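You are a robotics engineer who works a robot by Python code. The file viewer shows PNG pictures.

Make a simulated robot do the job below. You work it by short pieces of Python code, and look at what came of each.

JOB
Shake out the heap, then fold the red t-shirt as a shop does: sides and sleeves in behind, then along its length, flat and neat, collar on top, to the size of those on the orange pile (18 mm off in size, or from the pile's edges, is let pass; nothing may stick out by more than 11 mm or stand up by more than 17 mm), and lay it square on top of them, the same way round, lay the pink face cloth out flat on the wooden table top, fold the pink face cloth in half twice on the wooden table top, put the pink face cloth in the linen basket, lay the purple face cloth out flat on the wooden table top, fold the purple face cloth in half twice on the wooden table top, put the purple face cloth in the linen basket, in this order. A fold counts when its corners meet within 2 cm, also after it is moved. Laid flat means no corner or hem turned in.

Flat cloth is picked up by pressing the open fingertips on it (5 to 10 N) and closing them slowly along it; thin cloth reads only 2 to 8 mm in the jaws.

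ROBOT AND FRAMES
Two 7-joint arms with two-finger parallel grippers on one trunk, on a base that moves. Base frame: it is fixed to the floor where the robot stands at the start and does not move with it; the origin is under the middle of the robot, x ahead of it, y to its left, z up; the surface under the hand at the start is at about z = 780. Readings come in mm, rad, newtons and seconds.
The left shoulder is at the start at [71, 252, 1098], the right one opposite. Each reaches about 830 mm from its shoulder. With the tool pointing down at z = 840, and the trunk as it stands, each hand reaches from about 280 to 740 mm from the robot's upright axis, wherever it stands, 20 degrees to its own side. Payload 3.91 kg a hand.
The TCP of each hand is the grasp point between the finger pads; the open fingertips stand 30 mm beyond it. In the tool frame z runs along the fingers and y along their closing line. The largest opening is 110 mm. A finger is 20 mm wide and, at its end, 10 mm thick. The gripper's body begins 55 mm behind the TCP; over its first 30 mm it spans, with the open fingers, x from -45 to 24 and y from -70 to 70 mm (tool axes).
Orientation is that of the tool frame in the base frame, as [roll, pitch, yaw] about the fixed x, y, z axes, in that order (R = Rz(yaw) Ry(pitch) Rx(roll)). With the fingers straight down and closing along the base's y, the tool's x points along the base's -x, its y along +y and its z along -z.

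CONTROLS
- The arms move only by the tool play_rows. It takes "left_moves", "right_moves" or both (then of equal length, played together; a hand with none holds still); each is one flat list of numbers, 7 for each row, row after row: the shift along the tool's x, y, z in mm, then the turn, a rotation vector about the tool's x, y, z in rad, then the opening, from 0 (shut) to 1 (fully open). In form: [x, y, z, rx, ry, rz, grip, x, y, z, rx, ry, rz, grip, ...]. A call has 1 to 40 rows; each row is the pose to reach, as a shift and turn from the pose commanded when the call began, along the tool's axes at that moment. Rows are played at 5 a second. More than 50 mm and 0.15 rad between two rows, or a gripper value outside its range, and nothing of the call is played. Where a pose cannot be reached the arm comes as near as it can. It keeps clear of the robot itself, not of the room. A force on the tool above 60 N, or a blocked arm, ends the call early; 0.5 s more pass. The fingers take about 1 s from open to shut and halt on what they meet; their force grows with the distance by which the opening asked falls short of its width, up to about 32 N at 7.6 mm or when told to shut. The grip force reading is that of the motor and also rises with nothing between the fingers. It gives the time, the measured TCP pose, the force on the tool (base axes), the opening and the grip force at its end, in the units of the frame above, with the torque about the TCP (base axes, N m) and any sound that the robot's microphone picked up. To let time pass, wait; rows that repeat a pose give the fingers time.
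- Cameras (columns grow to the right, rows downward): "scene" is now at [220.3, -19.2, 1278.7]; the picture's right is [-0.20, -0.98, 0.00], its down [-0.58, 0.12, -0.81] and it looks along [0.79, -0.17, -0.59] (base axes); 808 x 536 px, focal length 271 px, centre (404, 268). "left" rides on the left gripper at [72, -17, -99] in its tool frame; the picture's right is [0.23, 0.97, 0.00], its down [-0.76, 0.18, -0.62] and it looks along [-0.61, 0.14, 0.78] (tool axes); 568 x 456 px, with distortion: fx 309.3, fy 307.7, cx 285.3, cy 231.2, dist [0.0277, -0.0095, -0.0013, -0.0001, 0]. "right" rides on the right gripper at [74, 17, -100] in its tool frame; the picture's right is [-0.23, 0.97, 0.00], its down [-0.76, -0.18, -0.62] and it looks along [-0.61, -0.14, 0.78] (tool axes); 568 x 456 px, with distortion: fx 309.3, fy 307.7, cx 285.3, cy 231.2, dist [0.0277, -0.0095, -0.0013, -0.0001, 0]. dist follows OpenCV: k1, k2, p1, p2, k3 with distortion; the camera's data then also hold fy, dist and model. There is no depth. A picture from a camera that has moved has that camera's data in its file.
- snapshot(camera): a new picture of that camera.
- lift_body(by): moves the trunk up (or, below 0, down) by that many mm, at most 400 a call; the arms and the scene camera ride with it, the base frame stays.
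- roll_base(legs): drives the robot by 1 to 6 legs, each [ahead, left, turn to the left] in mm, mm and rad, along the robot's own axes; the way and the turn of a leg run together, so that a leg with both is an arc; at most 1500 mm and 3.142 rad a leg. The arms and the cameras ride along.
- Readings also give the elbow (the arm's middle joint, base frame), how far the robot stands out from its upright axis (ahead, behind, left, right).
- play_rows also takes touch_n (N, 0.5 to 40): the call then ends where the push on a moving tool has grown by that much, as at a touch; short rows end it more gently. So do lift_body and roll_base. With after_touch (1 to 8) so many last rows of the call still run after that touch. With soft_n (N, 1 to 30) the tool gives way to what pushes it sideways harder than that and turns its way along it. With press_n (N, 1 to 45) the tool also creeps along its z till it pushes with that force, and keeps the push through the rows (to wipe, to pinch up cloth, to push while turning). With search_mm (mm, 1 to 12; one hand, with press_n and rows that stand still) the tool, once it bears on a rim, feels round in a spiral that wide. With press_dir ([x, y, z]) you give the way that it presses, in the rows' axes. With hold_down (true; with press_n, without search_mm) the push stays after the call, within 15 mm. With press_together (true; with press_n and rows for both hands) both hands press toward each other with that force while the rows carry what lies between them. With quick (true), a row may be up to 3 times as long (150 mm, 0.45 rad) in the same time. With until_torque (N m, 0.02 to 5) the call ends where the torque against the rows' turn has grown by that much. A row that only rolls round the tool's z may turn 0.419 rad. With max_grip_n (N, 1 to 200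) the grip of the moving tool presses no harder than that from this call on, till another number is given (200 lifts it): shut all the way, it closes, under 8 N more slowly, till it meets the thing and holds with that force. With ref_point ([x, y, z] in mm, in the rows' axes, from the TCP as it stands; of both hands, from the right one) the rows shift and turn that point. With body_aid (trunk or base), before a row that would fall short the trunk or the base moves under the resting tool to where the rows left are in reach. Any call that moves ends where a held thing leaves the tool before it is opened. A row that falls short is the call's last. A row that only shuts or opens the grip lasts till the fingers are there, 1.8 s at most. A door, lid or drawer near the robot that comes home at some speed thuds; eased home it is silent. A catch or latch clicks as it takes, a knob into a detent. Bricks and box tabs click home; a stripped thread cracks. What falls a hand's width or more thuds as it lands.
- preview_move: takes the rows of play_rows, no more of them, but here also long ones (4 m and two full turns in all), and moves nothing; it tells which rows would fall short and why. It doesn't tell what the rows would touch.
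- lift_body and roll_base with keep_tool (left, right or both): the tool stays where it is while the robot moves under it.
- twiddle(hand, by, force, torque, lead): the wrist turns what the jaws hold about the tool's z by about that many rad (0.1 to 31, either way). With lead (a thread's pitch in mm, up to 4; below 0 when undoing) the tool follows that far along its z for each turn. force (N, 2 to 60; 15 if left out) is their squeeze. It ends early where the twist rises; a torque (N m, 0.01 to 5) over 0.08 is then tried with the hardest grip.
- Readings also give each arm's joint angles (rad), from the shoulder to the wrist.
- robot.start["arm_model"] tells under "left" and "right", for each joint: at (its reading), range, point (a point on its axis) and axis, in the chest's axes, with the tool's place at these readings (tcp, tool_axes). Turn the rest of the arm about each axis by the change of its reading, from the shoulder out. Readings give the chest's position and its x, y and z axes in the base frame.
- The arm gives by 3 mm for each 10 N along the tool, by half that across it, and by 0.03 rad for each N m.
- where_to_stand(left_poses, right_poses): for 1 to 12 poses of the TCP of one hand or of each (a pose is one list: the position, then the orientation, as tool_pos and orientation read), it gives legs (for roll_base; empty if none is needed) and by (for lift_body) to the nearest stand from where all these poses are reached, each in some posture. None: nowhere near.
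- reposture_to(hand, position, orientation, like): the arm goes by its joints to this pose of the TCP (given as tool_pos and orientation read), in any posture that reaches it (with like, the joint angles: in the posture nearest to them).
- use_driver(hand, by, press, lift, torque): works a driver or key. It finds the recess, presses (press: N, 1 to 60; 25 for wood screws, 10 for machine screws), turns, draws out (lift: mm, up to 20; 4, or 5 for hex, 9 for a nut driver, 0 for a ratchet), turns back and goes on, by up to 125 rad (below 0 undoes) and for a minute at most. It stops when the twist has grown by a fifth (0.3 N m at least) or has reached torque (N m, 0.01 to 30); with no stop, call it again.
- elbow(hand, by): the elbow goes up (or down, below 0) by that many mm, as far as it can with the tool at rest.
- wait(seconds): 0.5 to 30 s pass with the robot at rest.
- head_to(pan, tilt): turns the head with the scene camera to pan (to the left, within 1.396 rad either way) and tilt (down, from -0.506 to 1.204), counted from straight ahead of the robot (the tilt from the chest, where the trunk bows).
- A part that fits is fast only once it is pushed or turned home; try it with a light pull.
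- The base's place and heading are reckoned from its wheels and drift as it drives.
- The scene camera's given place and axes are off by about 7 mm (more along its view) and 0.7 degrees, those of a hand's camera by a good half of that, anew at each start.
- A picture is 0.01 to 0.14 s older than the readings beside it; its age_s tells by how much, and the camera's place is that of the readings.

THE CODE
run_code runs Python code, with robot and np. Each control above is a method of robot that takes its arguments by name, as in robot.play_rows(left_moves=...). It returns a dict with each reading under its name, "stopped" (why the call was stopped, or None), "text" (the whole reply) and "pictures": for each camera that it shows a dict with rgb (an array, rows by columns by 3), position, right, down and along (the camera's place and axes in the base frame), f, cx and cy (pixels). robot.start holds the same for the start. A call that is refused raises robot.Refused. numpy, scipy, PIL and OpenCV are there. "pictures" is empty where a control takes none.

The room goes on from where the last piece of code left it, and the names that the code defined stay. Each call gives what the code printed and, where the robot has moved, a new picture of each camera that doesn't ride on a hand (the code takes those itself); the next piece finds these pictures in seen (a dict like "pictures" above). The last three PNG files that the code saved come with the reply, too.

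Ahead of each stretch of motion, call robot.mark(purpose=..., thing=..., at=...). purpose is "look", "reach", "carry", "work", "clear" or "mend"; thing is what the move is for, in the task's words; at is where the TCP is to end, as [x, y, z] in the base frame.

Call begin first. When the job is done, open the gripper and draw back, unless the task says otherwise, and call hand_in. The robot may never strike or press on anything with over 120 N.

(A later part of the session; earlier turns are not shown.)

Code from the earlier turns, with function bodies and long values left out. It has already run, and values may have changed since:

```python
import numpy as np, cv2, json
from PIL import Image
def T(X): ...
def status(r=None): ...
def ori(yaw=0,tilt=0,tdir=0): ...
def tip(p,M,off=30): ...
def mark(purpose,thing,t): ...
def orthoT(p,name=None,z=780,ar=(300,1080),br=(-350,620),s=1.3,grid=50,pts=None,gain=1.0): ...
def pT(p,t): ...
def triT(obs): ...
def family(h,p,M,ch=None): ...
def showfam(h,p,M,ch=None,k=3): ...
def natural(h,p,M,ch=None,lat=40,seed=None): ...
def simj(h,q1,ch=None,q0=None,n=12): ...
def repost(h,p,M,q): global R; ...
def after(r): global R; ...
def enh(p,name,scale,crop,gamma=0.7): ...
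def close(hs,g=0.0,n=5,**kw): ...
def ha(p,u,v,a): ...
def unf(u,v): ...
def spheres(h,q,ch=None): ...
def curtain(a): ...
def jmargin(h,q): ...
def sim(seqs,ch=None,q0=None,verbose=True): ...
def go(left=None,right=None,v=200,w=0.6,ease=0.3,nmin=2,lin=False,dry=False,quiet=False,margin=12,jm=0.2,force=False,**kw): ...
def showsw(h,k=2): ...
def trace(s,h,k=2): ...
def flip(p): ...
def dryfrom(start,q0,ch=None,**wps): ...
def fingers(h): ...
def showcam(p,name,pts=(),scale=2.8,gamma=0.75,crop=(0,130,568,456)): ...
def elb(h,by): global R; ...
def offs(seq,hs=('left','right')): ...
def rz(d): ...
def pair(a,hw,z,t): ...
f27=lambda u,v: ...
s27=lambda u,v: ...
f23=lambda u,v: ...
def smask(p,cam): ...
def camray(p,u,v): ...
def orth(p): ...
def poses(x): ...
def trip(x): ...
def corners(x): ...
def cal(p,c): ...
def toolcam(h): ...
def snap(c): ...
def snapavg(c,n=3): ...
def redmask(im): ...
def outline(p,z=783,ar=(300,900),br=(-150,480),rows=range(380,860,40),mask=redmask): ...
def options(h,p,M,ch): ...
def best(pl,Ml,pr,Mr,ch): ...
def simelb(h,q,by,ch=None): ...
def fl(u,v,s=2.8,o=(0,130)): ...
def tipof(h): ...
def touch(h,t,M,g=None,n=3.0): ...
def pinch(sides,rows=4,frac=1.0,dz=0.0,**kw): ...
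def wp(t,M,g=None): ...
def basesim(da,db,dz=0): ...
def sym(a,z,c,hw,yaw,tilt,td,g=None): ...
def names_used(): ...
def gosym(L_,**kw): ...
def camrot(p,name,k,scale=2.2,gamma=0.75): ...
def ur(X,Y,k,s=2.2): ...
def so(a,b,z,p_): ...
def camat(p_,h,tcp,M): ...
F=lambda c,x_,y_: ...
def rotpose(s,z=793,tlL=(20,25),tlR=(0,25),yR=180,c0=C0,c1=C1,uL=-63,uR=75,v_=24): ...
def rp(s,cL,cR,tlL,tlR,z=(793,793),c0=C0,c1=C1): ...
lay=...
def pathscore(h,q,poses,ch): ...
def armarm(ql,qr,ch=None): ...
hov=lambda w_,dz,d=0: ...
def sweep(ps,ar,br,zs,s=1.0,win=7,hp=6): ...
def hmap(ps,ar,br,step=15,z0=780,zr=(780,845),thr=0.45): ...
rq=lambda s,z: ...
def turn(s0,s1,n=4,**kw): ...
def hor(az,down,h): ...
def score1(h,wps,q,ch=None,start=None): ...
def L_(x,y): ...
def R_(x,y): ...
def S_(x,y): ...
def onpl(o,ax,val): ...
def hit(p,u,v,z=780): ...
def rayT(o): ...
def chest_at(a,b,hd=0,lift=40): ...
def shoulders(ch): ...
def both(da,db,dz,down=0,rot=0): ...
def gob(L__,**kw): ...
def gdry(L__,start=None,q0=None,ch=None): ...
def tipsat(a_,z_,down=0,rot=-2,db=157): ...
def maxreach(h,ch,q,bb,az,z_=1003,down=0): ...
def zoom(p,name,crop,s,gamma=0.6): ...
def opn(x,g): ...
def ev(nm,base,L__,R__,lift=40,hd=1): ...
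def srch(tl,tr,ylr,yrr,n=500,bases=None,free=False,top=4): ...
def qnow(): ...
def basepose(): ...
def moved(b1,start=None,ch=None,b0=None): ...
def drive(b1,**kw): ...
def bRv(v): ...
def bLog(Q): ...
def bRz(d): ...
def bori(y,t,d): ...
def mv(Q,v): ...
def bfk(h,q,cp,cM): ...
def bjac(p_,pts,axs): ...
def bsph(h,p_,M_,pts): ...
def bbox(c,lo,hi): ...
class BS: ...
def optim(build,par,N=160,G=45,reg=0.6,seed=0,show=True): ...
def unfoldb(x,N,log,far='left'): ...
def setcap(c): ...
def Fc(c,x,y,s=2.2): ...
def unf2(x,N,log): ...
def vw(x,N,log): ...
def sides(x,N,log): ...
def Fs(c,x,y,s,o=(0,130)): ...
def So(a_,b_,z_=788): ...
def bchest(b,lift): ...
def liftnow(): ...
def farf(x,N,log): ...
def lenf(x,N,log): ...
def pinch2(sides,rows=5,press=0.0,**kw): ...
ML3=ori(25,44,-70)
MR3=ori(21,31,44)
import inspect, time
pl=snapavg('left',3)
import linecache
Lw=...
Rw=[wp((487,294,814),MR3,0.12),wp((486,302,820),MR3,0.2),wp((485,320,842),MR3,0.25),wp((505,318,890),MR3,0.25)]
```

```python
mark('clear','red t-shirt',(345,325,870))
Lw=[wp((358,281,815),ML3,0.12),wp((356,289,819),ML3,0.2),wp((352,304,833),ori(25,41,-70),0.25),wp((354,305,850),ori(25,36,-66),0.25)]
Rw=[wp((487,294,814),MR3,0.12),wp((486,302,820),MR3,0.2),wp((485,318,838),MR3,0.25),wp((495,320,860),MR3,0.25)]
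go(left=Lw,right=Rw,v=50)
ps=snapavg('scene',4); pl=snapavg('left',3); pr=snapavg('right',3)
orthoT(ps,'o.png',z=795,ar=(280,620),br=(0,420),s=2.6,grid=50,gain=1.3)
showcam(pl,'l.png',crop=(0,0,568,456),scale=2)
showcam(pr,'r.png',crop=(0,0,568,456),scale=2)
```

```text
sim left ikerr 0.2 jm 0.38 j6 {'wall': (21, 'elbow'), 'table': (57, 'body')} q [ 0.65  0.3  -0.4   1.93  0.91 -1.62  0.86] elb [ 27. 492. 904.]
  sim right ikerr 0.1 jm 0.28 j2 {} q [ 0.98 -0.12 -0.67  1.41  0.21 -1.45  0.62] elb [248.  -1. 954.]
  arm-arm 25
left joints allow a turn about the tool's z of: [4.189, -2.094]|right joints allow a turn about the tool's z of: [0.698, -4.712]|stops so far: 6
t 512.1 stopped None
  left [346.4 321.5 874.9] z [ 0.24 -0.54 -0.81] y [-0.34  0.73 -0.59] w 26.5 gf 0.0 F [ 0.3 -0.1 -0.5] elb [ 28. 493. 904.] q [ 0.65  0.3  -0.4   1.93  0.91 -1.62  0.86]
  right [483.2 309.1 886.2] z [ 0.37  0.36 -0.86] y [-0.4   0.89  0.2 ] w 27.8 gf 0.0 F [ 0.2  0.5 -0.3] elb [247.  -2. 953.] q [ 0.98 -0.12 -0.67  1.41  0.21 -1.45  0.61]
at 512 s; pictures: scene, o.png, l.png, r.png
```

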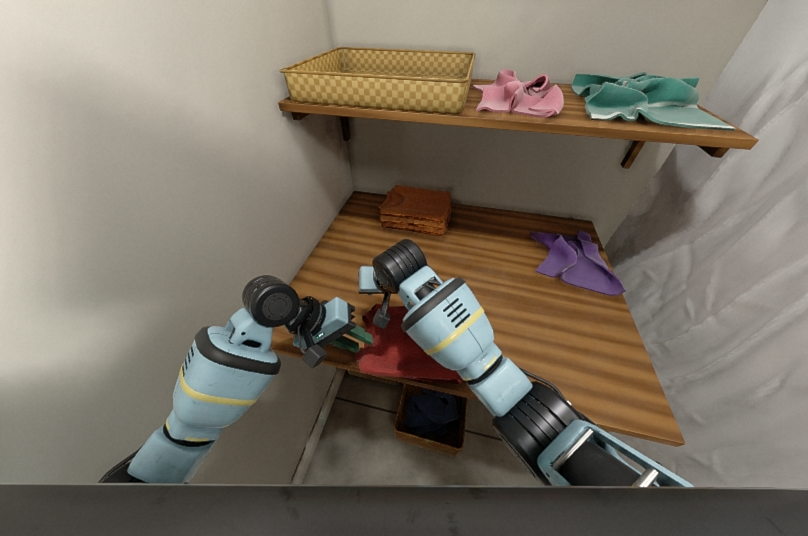

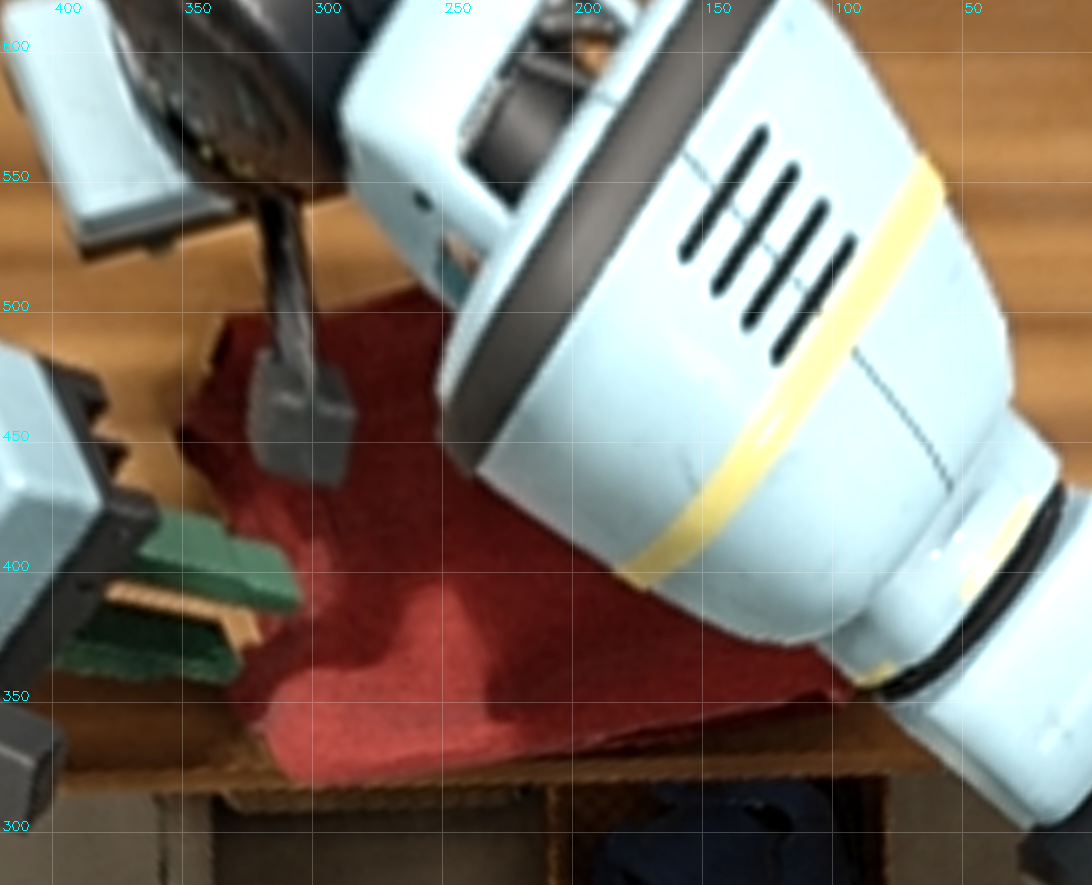

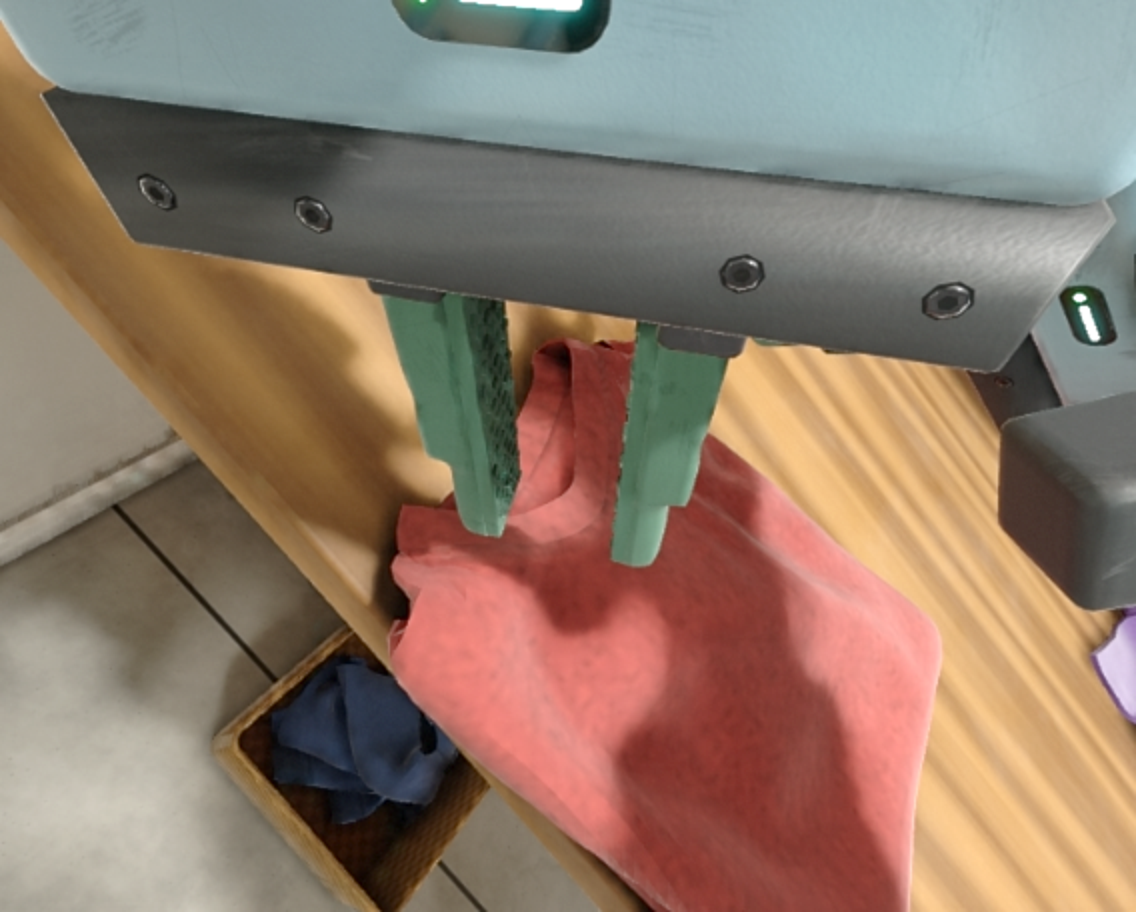

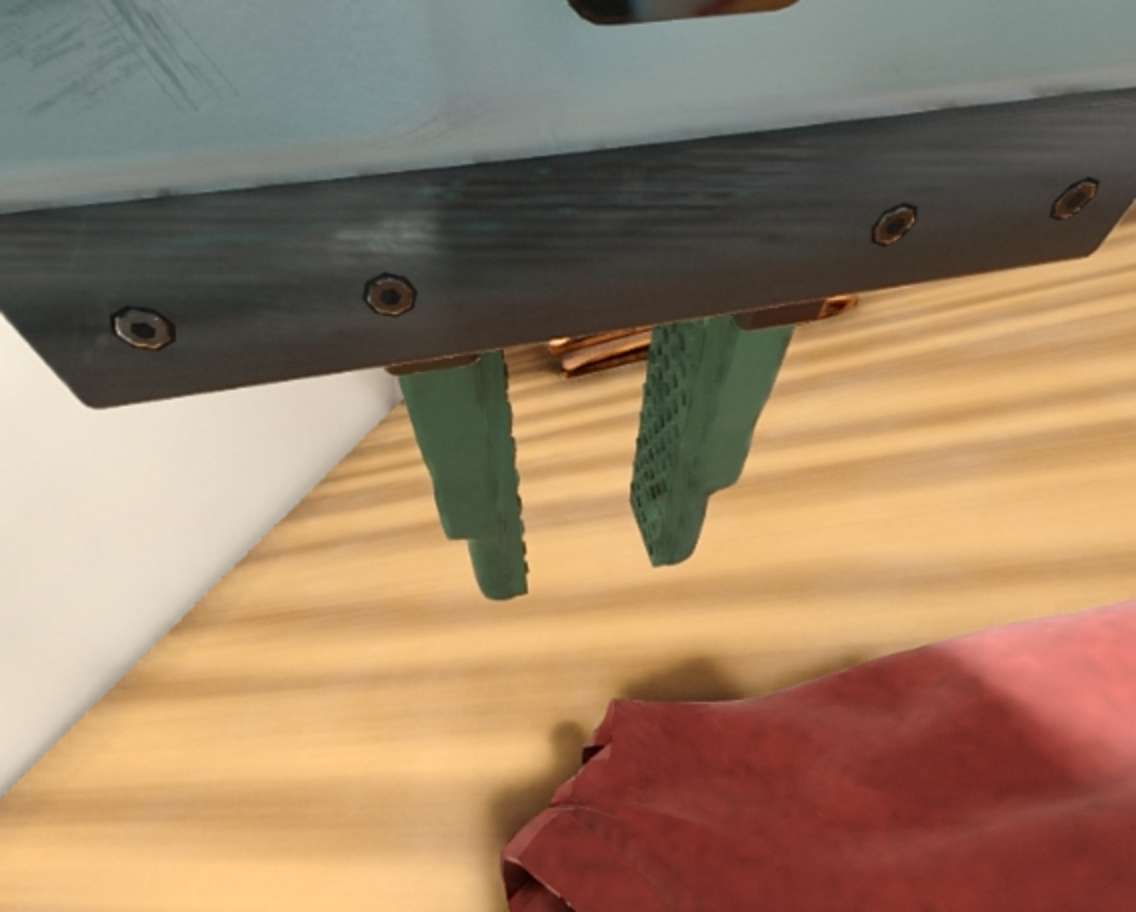

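```python
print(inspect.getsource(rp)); print(lay); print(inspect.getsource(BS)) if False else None
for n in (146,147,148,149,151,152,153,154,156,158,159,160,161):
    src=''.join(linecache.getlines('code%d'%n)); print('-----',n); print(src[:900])
```

```text
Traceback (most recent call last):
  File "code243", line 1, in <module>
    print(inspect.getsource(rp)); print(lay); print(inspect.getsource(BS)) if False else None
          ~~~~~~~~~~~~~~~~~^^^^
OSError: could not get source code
at 512 s; pictures: none, as the robot has not moved
```

```python
def pk(s_,t_,P0,ang): 
    a_=np.radians(ang); return (P0[0]+t_*np.cos(a_)-s_*np.sin(a_), P0[1]+t_*np.sin(a_)+s_*np.cos(a_))
PK0=((358,88),8.6); PK1=((296,70),1.4)
def dragf(x,N,log):
    s=BS(N,log=log)
    Lo=(x['ly'],x['lt'],x['ld']); Ro=(x['ry'],x['rt'],x['rd'])
    s.move(((x['la'],x['lb'],x['lz']),Lo),((x['ra'],x['rb'],x['rz']),Ro),n=5)
    s.base((x['ba'],x['bb'],x['hd']),n=3)
    s.base(None,lift=x['lf'],n=2)
    l0=pk(185,72,*PK0); r0=pk(50,72,*PK0); l1=pk(185,72,*PK1); r1=pk(50,72,*PK1)
    Lp=(x['ly2'],x['lt2'],x['ld2']); Rp=(x['ry2'],x['rt2'],x['rd2'])
    s.move(((l0[0]-30,l0[1],850),Lp),((r0[0]-30,r0[1],850),Rp),n=4)
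    s.move(((*l0,797),Lp),((*r0,797),Rp),n=1)
    s.move(((*l1,797),(x['ly2']-7,x['lt2'],x['ld2']-7)),((*r1,797),(x['ry2']-7,x['rt2'],x['rd2']-7)),n=2)
    s.move(((300,235,850),(-93,62,-6)),((300,115,850),(100,62,16)),n=3)
    s.base(None,lift=-95,keep=True,n=1)
    s.move(((262,222,800),(-96,90,-6)),((262,102,800),(106,90,16)),n=3)
    s.move(((275,221,789),(-96,90,-6)),((275,105,789),(106,90,16)),n=1)
    return s
par=dict(la=(420,350,520),lb=(270,200,330),lz=(900,870,1000),ly=(-45,-90,0),lt=(35,20,50),ld=(-20,-60,20),
 ra=(470,400,560),rb=(130,60,220),rz=(900,870,1000),ry=(70,30,110),rt=(35,20,50),rd=(35,0,60),
 ba=(-310,-325,-250),bb=(135,100,175),hd=(2,-4,10),lf=(-60,-95,60),
 ly2=(-65,-100,-20),lt2=(35,25,40),ld2=(-15,-50,15),ry2=(80,40,115),rt2=(35,25,40),rd2=(25,0,55))
t0=time.time(); xd=optim(dragf,par,N=160,G=40); print(time.time()-t0)
```

```text
score 13.6 min 30.0 {'la': 438.0, 'lb': 232.0, 'lz': 891.0, 'ly': -5.0, 'lt': 41.0, 'ld': -59.0, 'ra': 488.0, 'rb': 114.0, 'rz': 897.0, 'ry': 65.0, 'rt': 35.0, 'rd': 41.0, 'ba': -325.0, 'bb': 101.0, 'hd': 8.0, 'lf': 34.0, 'ly2': -91.0, 'lt2': 38.0, 'ld2': -42.0, 'ry2': 80.0, 'rt2': 35.0, 'rd2': 25.0}
  move {'lwall': 29, 'arm': 30} Lelb [103. 464. 933.] Relb [ 253. -214.  953.] tips [438. 232. 891.] [488. 114. 897.]
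  base {} Lelb [-134.  429.  933.] Relb [ -59. -261.  953.] tips [174. 163. 891.] [211.  40. 897.]
  base {} Lelb [-125.  430.  859.] Relb [ -49. -260.  881.] tips [174. 163. 833.] [211.  40. 839.]
  move {'lwall': 44} Lelb [-21. 464. 981.] Relb [  62. -119.  972.] tips [372. 282. 850.] [392. 148. 850.]
  move {} Lelb [ -4. 422. 991.] Relb [ 62. -92. 976.] tips [402. 282. 797.] [422. 148. 797.]
  move {} Lelb [-22. 442. 967.] Relb [  39. -142.  935.] tips [363. 257. 797.] [367. 122. 797.]
  move {'lwall': 30} Lelb [-103.  473.  890.] Relb [   3. -224.  910.] tips [300. 235. 850.] [300. 115. 850.]
  base {'lik': 32, 'lwall': 41, 'rik': 37} Lelb [-47. 471. 796.] Relb [  54. -209.  817.] tips [300. 235. 850.] [300. 115. 850.]
  move {'lwall': 31} Lelb [-148.  476.  725.] Relb [ -21. -256.  761.] tips [262. 222. 800.] [262. 102. 800.]
  move {'lwall': 42} Lelb [-143.  470.  725.] Relb [ -19. -252.  760.] tips [275. 221. 789.] [275. 105. 789.]
4.776758909225464
at 512 s; pictures: none, as the robot has not moved
```

```python
PK1=((296,52),1.4)
def dragf(x,N,log):
    s=BS(N,log=log)
    Lo=(x['ly'],x['lt'],x['ld']); Ro=(x['ry'],x['rt'],x['rd'])
    s.move(((x['la'],x['lb'],x['lz']),Lo),((x['ra'],x['rb'],x['rz']),Ro),n=5)
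    s.base((x['ba'],x['bb'],x['hd']),n=3)
    s.base(None,lift=x['lf'],n=2)
    l0=pk(180,72,*PK0); r0=pk(45,72,*PK0); l1=pk(180,72,*PK1); r1=pk(45,72,*PK1)
    Lp=(x['ly2'],x['lt2'],x['ld2']); Rp=(x['ry2'],x['rt2'],x['rd2'])
    s.move(((l0[0]-30,l0[1],850),Lp),((r0[0]-30,r0[1],850),Rp),n=4)
    s.move(((*l0,797),Lp),((*r0,797),Rp),n=1)
    s.move(((*l1,797),(x['ly2']-7,x['lt2'],x['ld2']-7)),((*r1,797),(x['ry2']-7,x['rt2'],x['rd2']-7)),n=2)
    s.move(((290,212,x['z3']),(-96,80,-6)),((290,90,x['z3']),(106,80,16)),n=3)
    s.base(None,lift=-95,keep=False,n=2)
    s.move(((262,204,800),(-96,90,-6)),((262,84,800),(106,90,16)),n=2)
    s.move(((275,203,789),(-96,90,-6)),((275,87,789),(106,90,16)),n=1)
    s.pen=0.1*np.abs(x['z3']-(x['lf']+95)-815)
    return s
par.update(ba=(-310,-320,-250),bb=(115,85,175),hd=(4,-4,10),lf=(20,-95,92),z3=(920,850,1000))
xd=optim(dragf,par,N=200,G=50)
```

```text
score 23.0 min 31.5 {'la': 431.0, 'lb': 220.0, 'lz': 892.0, 'ly': -1.0, 'lt': 38.0, 'ld': -47.0, 'ra': 498.0, 'rb': 115.0, 'rz': 900.0, 'ry': 66.0, 'rt': 34.0, 'rd': 40.0, 'ba': -320.0, 'bb': 85.0, 'hd': 8.0, 'lf': 36.0, 'ly2': -75.0, 'lt2': 36.0, 'ld2': -30.0, 'ry2': 81.0, 'rt2': 35.0, 'rd2': 27.0, 'z3': 946.0}
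  move {'lwall': 31, 'arm': 31} Lelb [ 99. 457. 928.] Relb [ 261. -208.  958.] tips [431. 220. 892.] [498. 115. 900.]
  base {} Lelb [-133.  407.  928.] Relb [ -44. -272.  958.] tips [171. 135. 892.] [226.  24. 900.]
  base {} Lelb [-124.  406.  857.] Relb [ -34. -271.  888.] tips [171. 135. 836.] [226.  24. 844.]
  move {} Lelb [-22. 457. 981.] Relb [  66. -129.  973.] tips [372. 277. 850.] [392. 143. 850.]
  move {} Lelb [ -8. 420. 983.] Relb [  65. -102.  979.] tips [402. 277. 797.] [422. 143. 797.]
  move {} Lelb [-24. 432. 963.] Relb [  40. -168.  933.] tips [364. 234. 797.] [367.  99. 797.]
  move {'lik': 34, 'lwall': 32} Lelb [-95. 481. 907.] Relb [   9. -264.  924.] tips [290. 212. 946.] [290.  90. 946.]
  base {'lwall': 32} Lelb [-91. 480. 765.] Relb [  14. -262.  782.] tips [290. 212. 815.] [290.  90. 815.]
  move {'lwall': 35} Lelb [-131.  474.  737.] Relb [ -20. -275.  760.] tips [262. 204. 800.] [262.  84. 800.]
  move {'lwall': 44} Lelb [-127.  469.  737.] Relb [ -17. -270.  759.] tips [275. 203. 789.] [275.  87. 789.]
at 512 s; pictures: none, as the robot has not moved
```

```python
mark('reach','red t-shirt',(171,135,900))
x=xd
go(left=[wp((385,275,880),ori(12,36,-57),0.15),wp((431,220,892),ori(-1,38,-47),0.0)],right=[wp((505,250,893),ori(35,32,43),0.15),wp((498,115,900),ori(66,34,40),0.0)],v=180,w=0.7)
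pl=snapavg('left',4); pr=snapavg('right',4); pl0,pr0=pl,pr
drive((-316,88,8))
after(robot.lift_body(by=-55))
ps=snapavg('scene',6); p=ps
orthoT(ps,'o.png',z=795,ar=(280,620),br=(0,420),s=2.6,grid=50,gain=1.5)
showcam(pl,'l.png',crop=(0,0,568,456),scale=2)
showcam(pr,'r.png',crop=(0,0,568,456),scale=2)
```

```text
sim left ikerr 0.1 jm 0.39 j6 {'wall': (21, 'elbow')} q [ 0.87  0.17 -0.67  1.84  0.67 -1.47  0.6 ] elb [101. 459. 928.]
  sim right ikerr 0.0 jm 0.31 j2 {} q [ 0.88  0.5  -0.63  1.99  0.58 -1.51 -0.09] elb [ 260. -206.  957.]
  arm-arm 31
left joints allow a turn about the tool's z of: [5.76, -1.571]|right joints allow a turn about the tool's z of: [2.618, -4.189]|stops so far: 6
t 514.3 stopped None
  left [418.3 234.  915.6] z [ 0.42 -0.45 -0.79] y [ 0.12  0.89 -0.44] w 0.0 gf 22.9 F [ 0.4 -0.3 -0.6] elb [101. 460. 928.] q [ 0.87  0.17 -0.67  1.84  0.67 -1.47  0.6 ]
  right [484.7 104.7 925.3] z [ 0.42  0.36 -0.83] y [-0.86  0.45 -0.24] w 0.0 gf 22.6 F [ 0.3  0.6 -0.5] elb [ 262. -207.  959.] q [ 0.89  0.5  -0.64  1.99  0.59 -1.51 -0.08]
t 516.5 stopped None
  left [164.4 156.5 916.5] z [ 0.37 -0.49 -0.79] y [ 0.22  0.87 -0.44] w 0.0 gf 23.2 F [ 0.1 -0.6 -0.5] elb [-126.  414.  928.] q [ 0.87  0.17 -0.67  1.84  0.67 -1.47  0.6 ]
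  right [217.9  20.7 925.5] z [ 0.46  0.31 -0.83] y [-0.8   0.54 -0.25] w 0.0 gf 22.7 F [ 0.1  0.1 -0.2] elb [ -37. -267.  958.] q [ 0.89  0.5  -0.64  2.    0.58 -1.5  -0.08]
base [-310.33   92.79] 0.147 [540.0, 280.0, 350.0, 470.0] chest [-289.91   97.68 1208.2 ] [ 0.93  0.14 -0.33] [-458.0, 56.0]
pose [-310.3   92.8    8.4]
t 517.8 stopped None
  left [164.3 156.1 862.5] z [ 0.37 -0.49 -0.79] y [ 0.22  0.87 -0.44] w 0.0 gf 23.2 F [ 0.3 -0.6 -0.8] elb [-121.  406.  855.] q [ 0.94  0.14 -0.63  1.92  0.62 -1.54  0.6 ]
  right [218.2  20.9 871. ] z [ 0.47  0.31 -0.83] y [-0.8   0.54 -0.25] w 0.0 gf 22.8 F [ 0.2  0.2 -0.4] elb [ -26. -269.  893.] q [ 0.98  0.52 -0.62  2.08  0.57 -1.54 -0.06]
base [-310.64   92.79] 0.147 [540.0, 290.0, 350.0, 480.0] chest [-269.22  100.87 1148.7 ] [ 0.89  0.13 -0.45] [-403.0, 111.0]
at 518 s; pictures: scene, o.png, l.png, r.png
```

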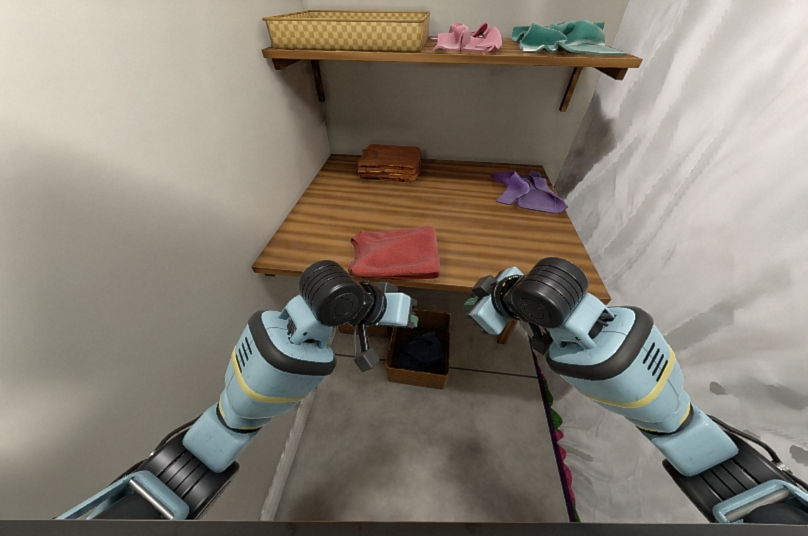

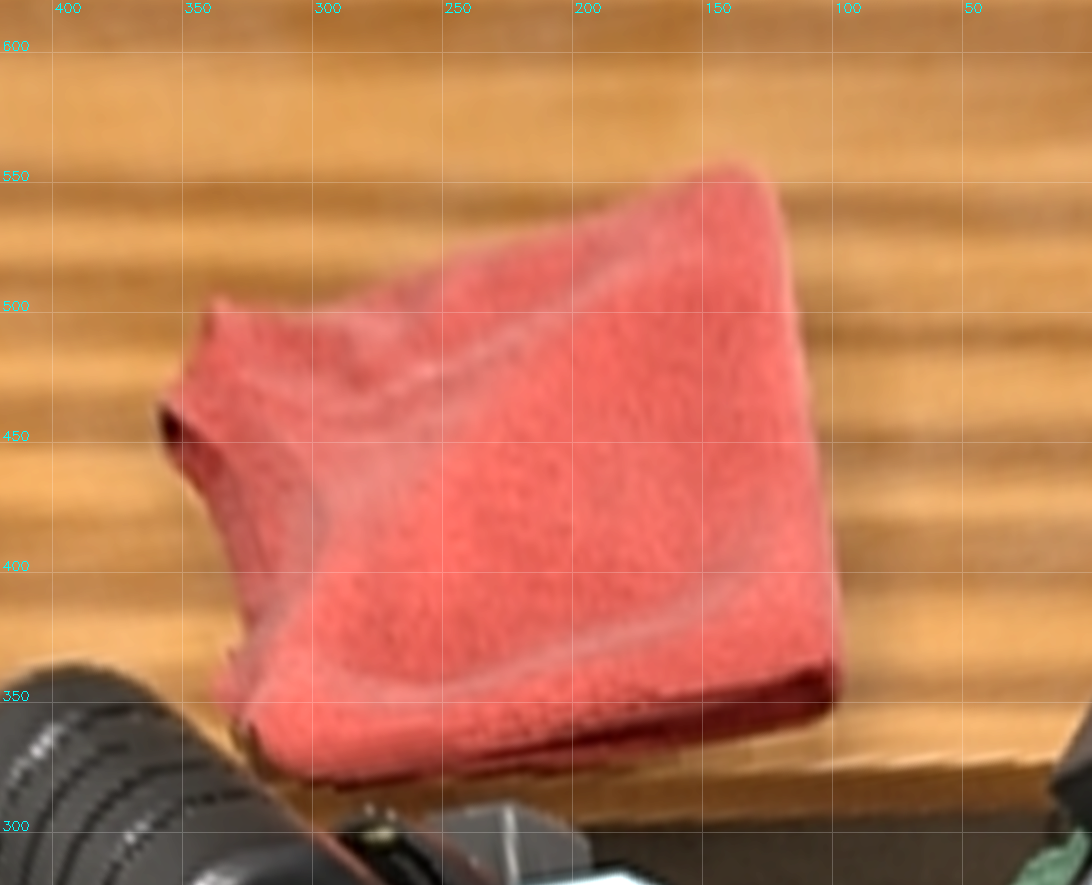

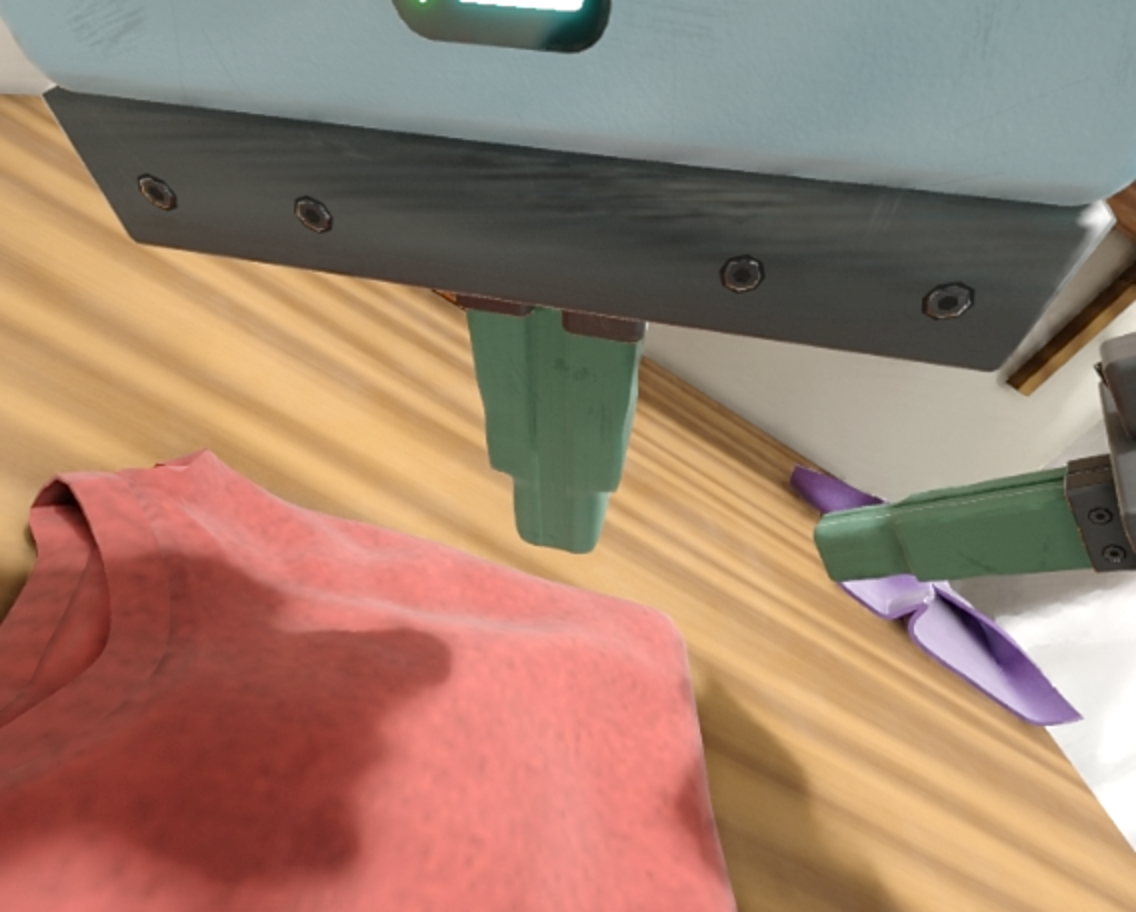

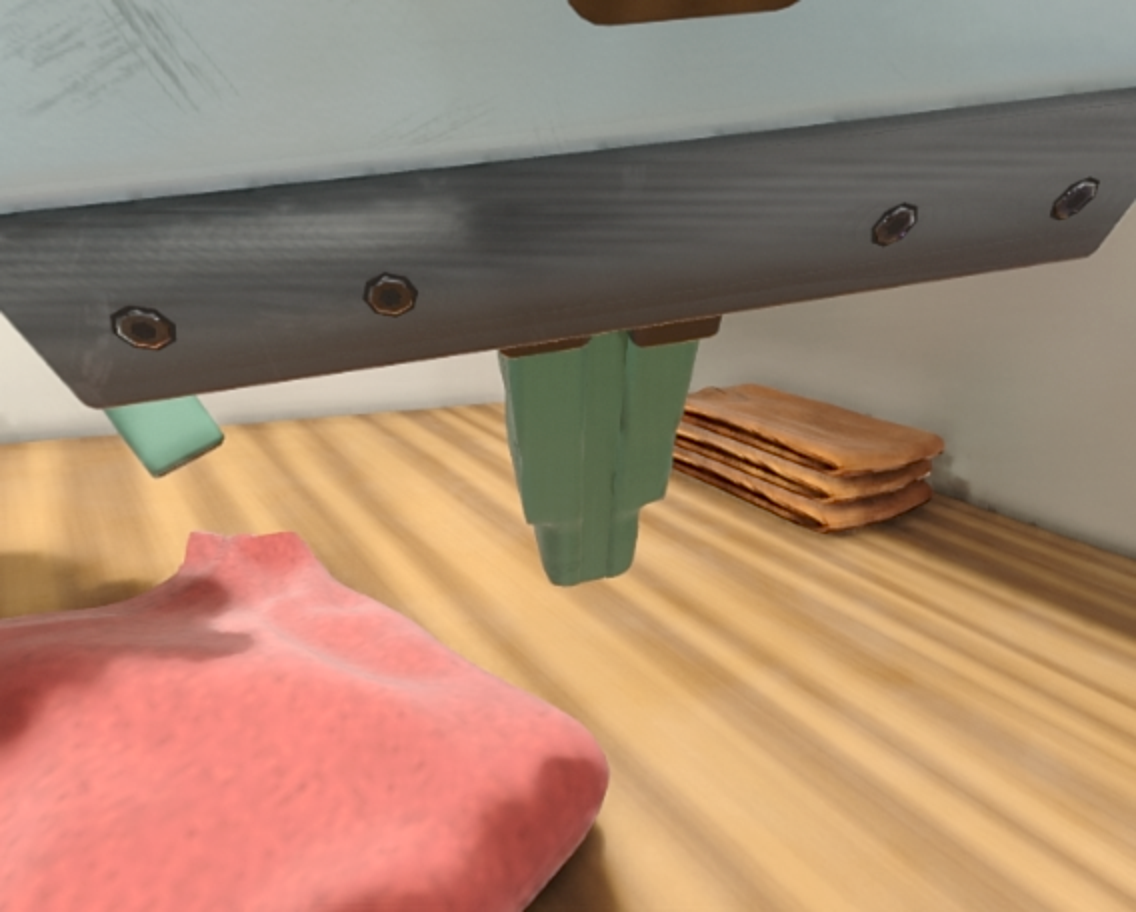

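```python
print('far shoulder',triT([Fc(pl0,208,451,2),Fc(pr0,294,533,2)]))
print('collar tip far',triT([Fc(pl0,57,478,2),Fc(pr0,191,533,2)]))
hmap([pl0,pr0],(400,560),(90,345),step=15,zr=(778,840),thr=0.3)
o1=orthoT(pl0,None,z=805,ar=(300,600),br=(50,400),s=1.8,grid=50); o2=orthoT(pr0,None,z=805,ar=(300,600),br=(50,400),s=1.8,grid=50); o3=orthoT(ps,None,z=805,ar=(300,600),br=(50,400),s=1.8,grid=50,gain=1.4)
Image.fromarray(np.hstack([o1,o2,o3])).save('o.png')
zoom(ps,'s.png',(330,125,470,300),6,0.8)
print(T(pl0['position']),T(pr0['position']),T(ps['position']))
```

```text
far shoulder (array([498.1, 329.5, 802.9]), [0.2, 0.2])
collar tip far (array([455.3, 351.3, 802.8]), [0.2, 0.2])
       345  330  315  300  285  270  255  240  225  210  195  180  165  150  135  120  105   90
 560    -1   -1   -1   -1   -1    0    0    0    0    0    0    2    6    7   17   18   54   54
 545    -1   -1   -1   -1   -1    0    2    1    1    2    3    5   10   57   56   55   55   55
 530    -1    .    .    0   -2    2    7   41    .    .    .   10   17    .    .   54   54   52
 515    49   48   48   11   10   12   46   43   42   37   35   36   12    .   28    .   -2   13
 500    44   45   14   12   11   21   27    .   45   35   31   32   39   39   40   44    .    .
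 485     .    .   15   13    .   27   21   58   27   28   37   41   41   40   38   25   25    .
 470    41    .   12   17   59   59   53   32   34   38   40   40   39   37   34   28    .   27
 455    14   13   13   18   19   22   30   33   38   39   40    .   28   29   31   30    .    .
 440     1    .    .   18   19   22   29   34   40   40    .   30   28    .   27   32    .    .
 425     1    1    .   19   30    .   54   39   40   40   31   29    .    .    .    .    .    .
 410     .    .    .   20   30    .    .   39   39    .   29   39   49   59    .    .    .    .
[301.14 258.75 973.8 ] [406.14  20.1  965.  ] [-120.57  118.24 1302.46]
at 518 s; pictures: o.png, s.png
```

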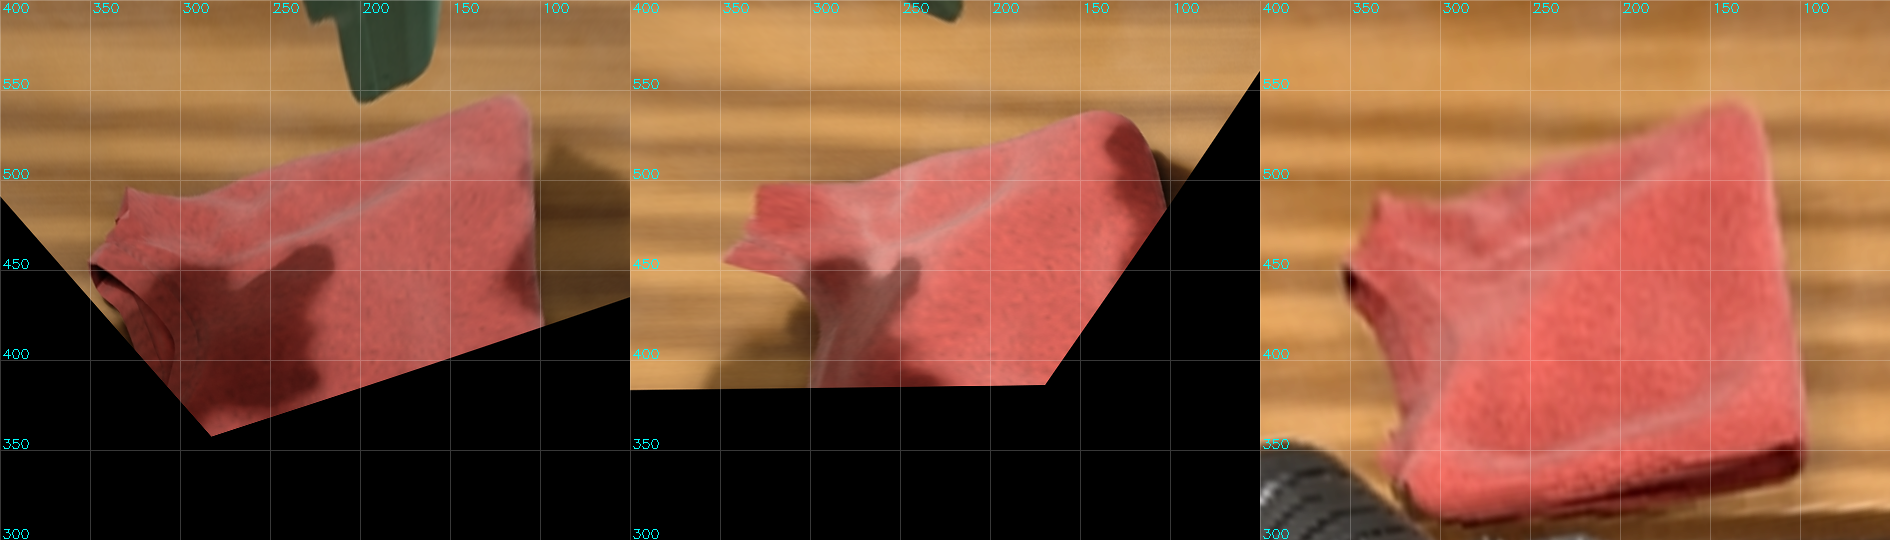

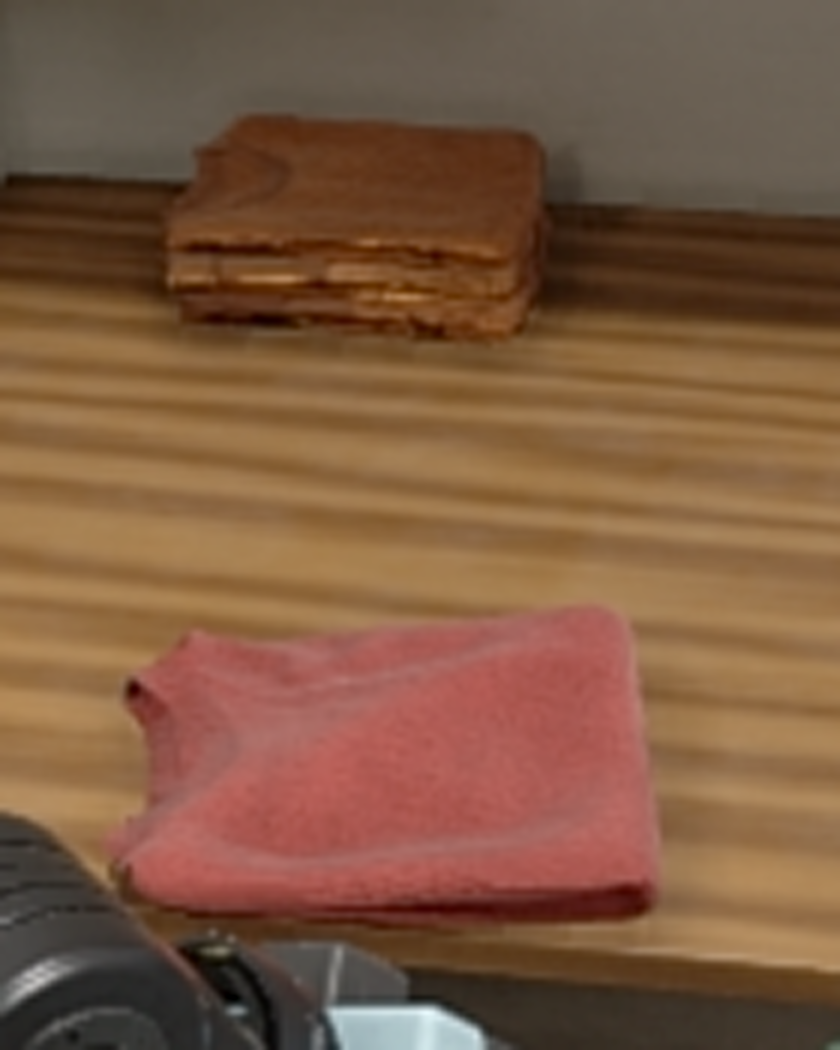

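```python
PK0=((360,97),8.5); PK1=((297,58),1.6)
l0=pk(182,78,*PK0); r0=pk(47,78,*PK0); l1=pk(182,78,*PK1); r1=pk(47,78,*PK1); print(l0,r0,l1,r1)
MLp=ori(-75,36,-30); MRp=ori(81,35,27)
mark('reach','red t-shirt',tip((*l0,800),MLp))
go(left=[wp((290,225,875),ori(-45,36,-38)),wp((l0[0]-25,l0[1]-3,855),MLp),wp((*l0,822),MLp)],right=[wp((320,90,870),ori(75,35,32)),wp((r0[0]-25,r0[1]-5,855),MRp),wp((*r0,826),MRp)],v=170,w=0.7)
touch('left',(*l0,788),MLp,n=3.5); touch('right',(*r0,788),MRp,n=3.5)
R=robot.wait(seconds=0.5); status()
pl=snapavg('left',3); pr=snapavg('right',3); ps=p=snapavg('scene',4)
showcam(pl,'l.png',crop=(0,0,568,456),scale=2); showcam(pr,'r.png',crop=(0,0,568,456),scale=2)
```

```text
(np.float64(410.2419245166404), np.float64(288.5300211999785)) (np.float64(430.1961950191378), np.float64(155.01287964611973)) (np.float64(369.8878507254581), np.float64(242.10692875778287)) (np.float64(373.6572719531399), np.float64(107.15956322733503))
  sim left ikerr 0.2 jm 0.46 j6 {'wall': (44, 'elbow')} q [ 1.51  0.17 -0.82  0.9   0.9  -1.06 -1.01] elb [  0. 432. 991.]
  sim right ikerr 0.1 jm 0.45 j2 {} q [ 1.5   0.05 -0.84  0.92  0.55 -1.12 -0.64] elb [ 79. -97. 988.]
  arm-arm 79
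left joints allow a turn about the tool's z of: [2.094, -4.538]|right joints allow a turn about the tool's z of: [3.665, -2.618]|stops so far: 6
t 520.6 stopped None
  left [394.9 297.4 844.5] z [ 0.5  -0.29 -0.81] y [0.85 0.33 0.41] w 0.0 gf 22.9 F [ 0.5 -1.   0.2] elb [  1. 430. 990.] q [ 1.5   0.17 -0.8   0.89  0.89 -1.06 -1.02]
  right [414.4 146.8 849.5] z [ 0.51  0.26 -0.82] y [-0.86  0.22 -0.46] w 0.0 gf 22.8 F [ 0.3  0.2 -0.3] elb [ 79. -97. 987.] q [ 1.5   0.05 -0.84  0.92  0.55 -1.12 -0.64]
left joints allow a turn about the tool's z of: [2.094, -4.538]|stops so far: 6|stopped in row 7 (left hand): the force on the tool changed by as much as was asked; the commanded pose now lies on the row's line, as far along as the tool got
left touch at [410.53 288.59 797.13] F [ 0.7 -0.3  2.1] True
right joints allow a turn about the tool's z of: [3.665, -2.618]|stops so far: 6|stopped in row 8 (right hand): the force on the tool changed by as much as was asked; the commanded pose now lies on the row's line, as far along as the tool got
right touch at [429.22 154.83 799.63] F [ 0.5 -0.3  2.3] True
t 525.2 stopped None
  left [395.4 298.2 821.4] z [ 0.5  -0.29 -0.81] y [0.85 0.33 0.41] w 0.0 gf 22.9 F [ 0.4 -1.1  1.2] elb [ -1. 422. 984.] q [ 1.48  0.15 -0.8   0.83  0.89 -1.01 -1.06]
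  right [414.1 147.1 824.2] z [ 0.51  0.26 -0.82] y [-0.86  0.23 -0.46] w 0.0 gf 22.8 F [ 0.3 -0.3  2.2] elb [ 74. -92. 980.] q [ 1.48  0.03 -0.84  0.86  0.53 -1.06 -0.65]
at 525 s; pictures: scene, l.png, r.png
```

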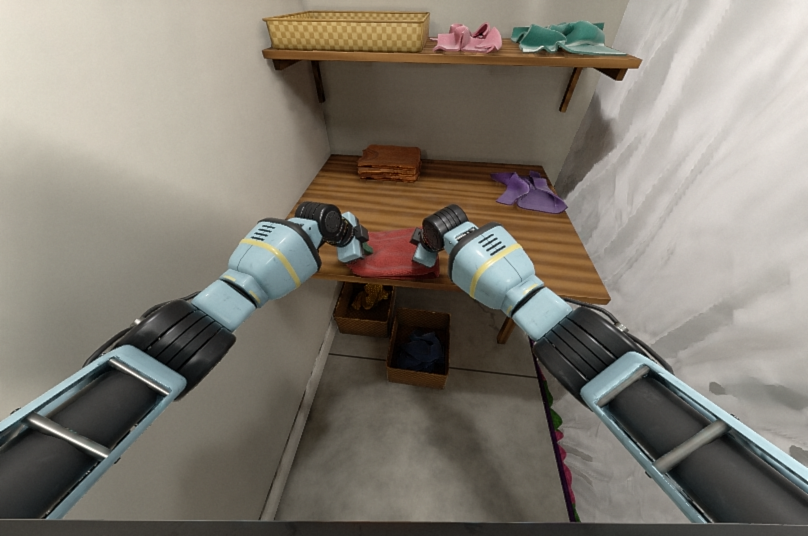

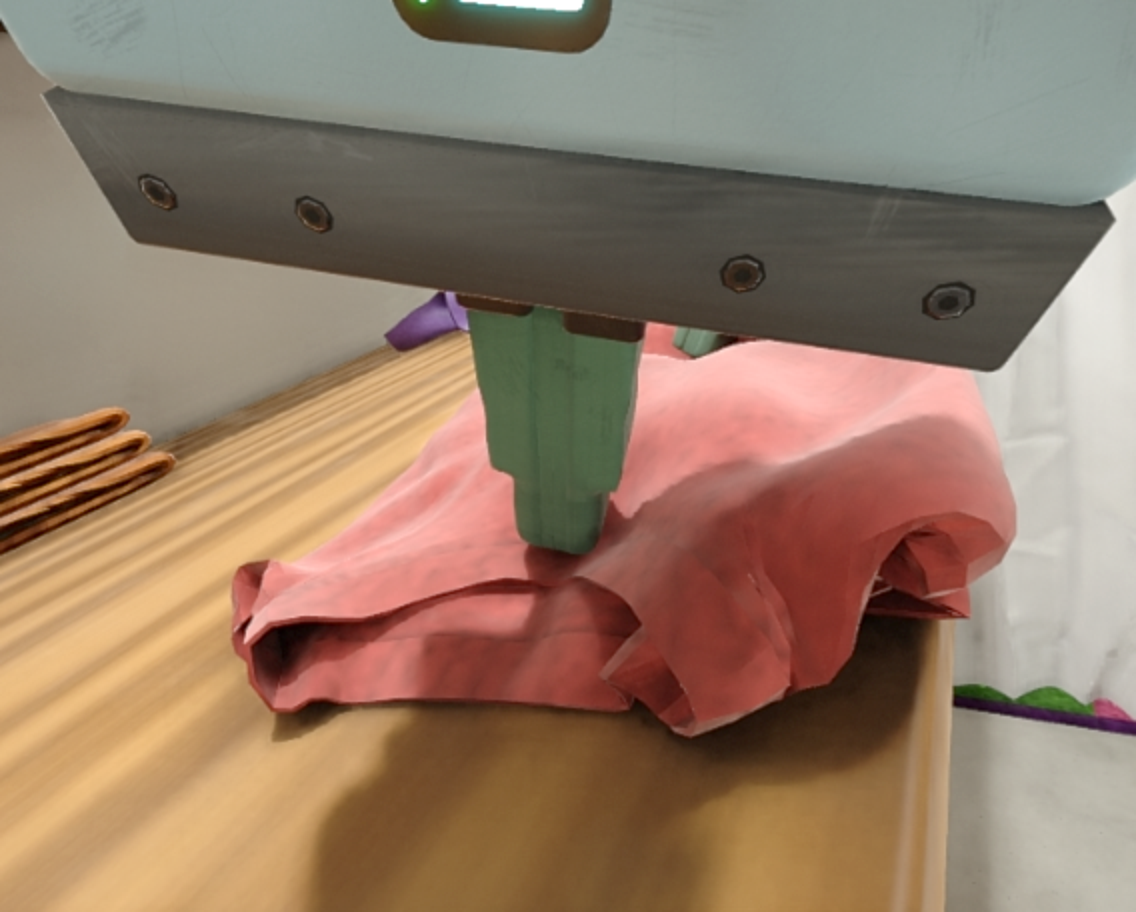

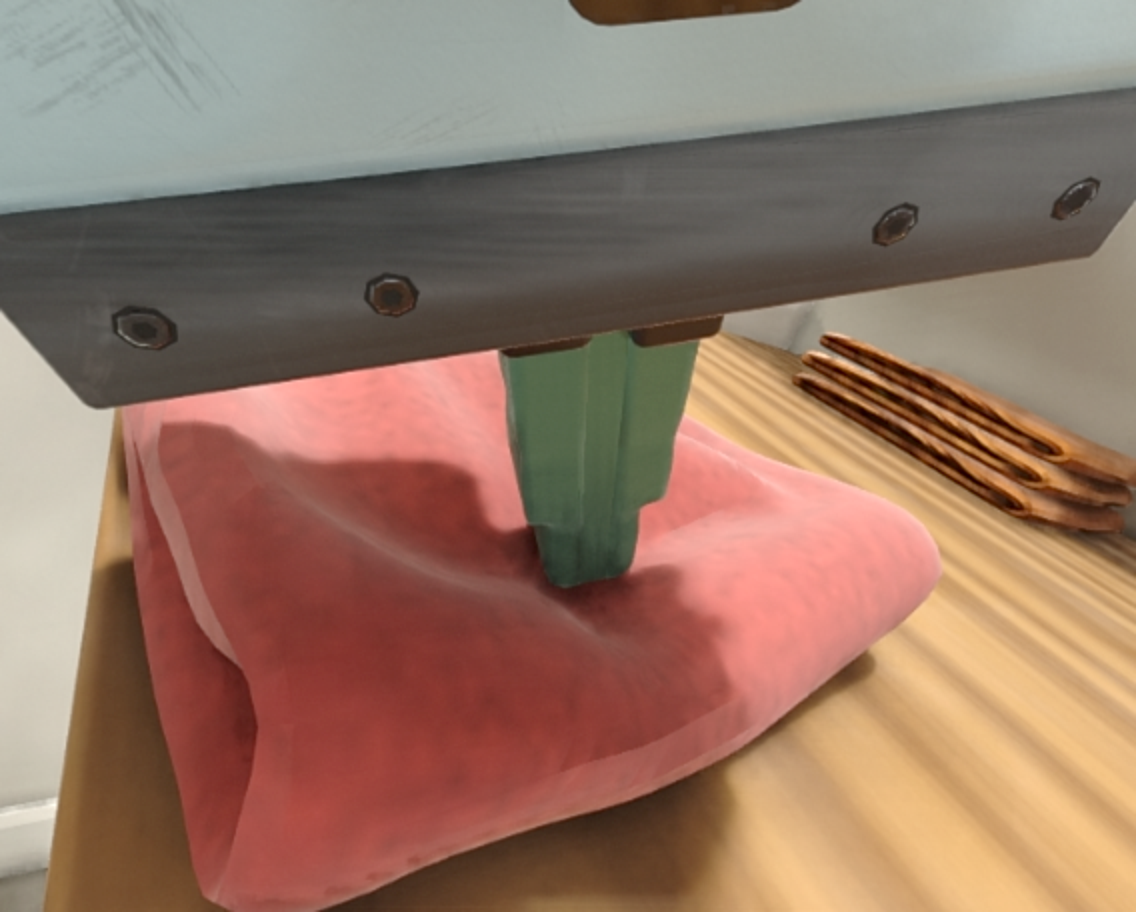

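```python
mark('carry','red t-shirt',tip((*l1,796),MLp))
def dr(f,zl,zr):
    P0=np.array(PK0[0])*(1-f)+np.array(PK1[0])*f; an=PK0[1]*(1-f)+PK1[1]*f; Q=rz(an-PK0[1])
    return wp((*pk(182,78,P0,an),zl),Q@MLp),wp((*pk(47,78,P0,an),zr),Q@MRp)
P_=[dr(f,795.6,798.8) for f in (0.0,0.3,0.6)]
go(left=[x_[0] for x_ in P_],right=[x_[1] for x_ in P_],v=50)
pl=snapavg('left',3); pr=snapavg('right',3); ps=p=snapavg('scene',4)
showcam(pl,'l.png',crop=(0,0,568,456),scale=2); showcam(pr,'r.png',crop=(0,0,568,456),scale=2)
```

```text
sim left ikerr 0.2 jm 0.55 j2 {'table': (64, 'cam')} q [ 1.42  0.18 -0.82  0.99  0.88 -1.05 -1.03] elb [-14. 431. 967.]
  sim right ikerr 0.2 jm 0.43 j2 {'table': (63, 'body')} q [ 1.36  0.16 -0.85  1.17  0.46 -1.19 -0.48] elb [  59. -135.  948.]
  arm-arm 95
left joints allow a turn about the tool's z of: [2.094, -4.538]|right joints allow a turn about the tool's z of: [2.967, -2.967]|stops so far: 6
t 527.2 stopped None
  left [371.5 271.9 820.5] z [ 0.48 -0.33 -0.81] y [0.87 0.27 0.41] w 0.0 gf 22.9 F [1.3 0.  2.7] elb [-14. 431. 967.] q [ 1.42  0.18 -0.82  0.99  0.88 -1.06 -1.02]
  right [380.4 120.6 823.8] z [ 0.53  0.22 -0.82] y [-0.84  0.29 -0.46] w 0.0 gf 23.4 F [0.6 1.3 2.4] elb [  59. -134.  948.] q [ 1.36  0.15 -0.84  1.17  0.46 -1.19 -0.48]
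at 527 s; pictures: scene, l.png, r.png
```

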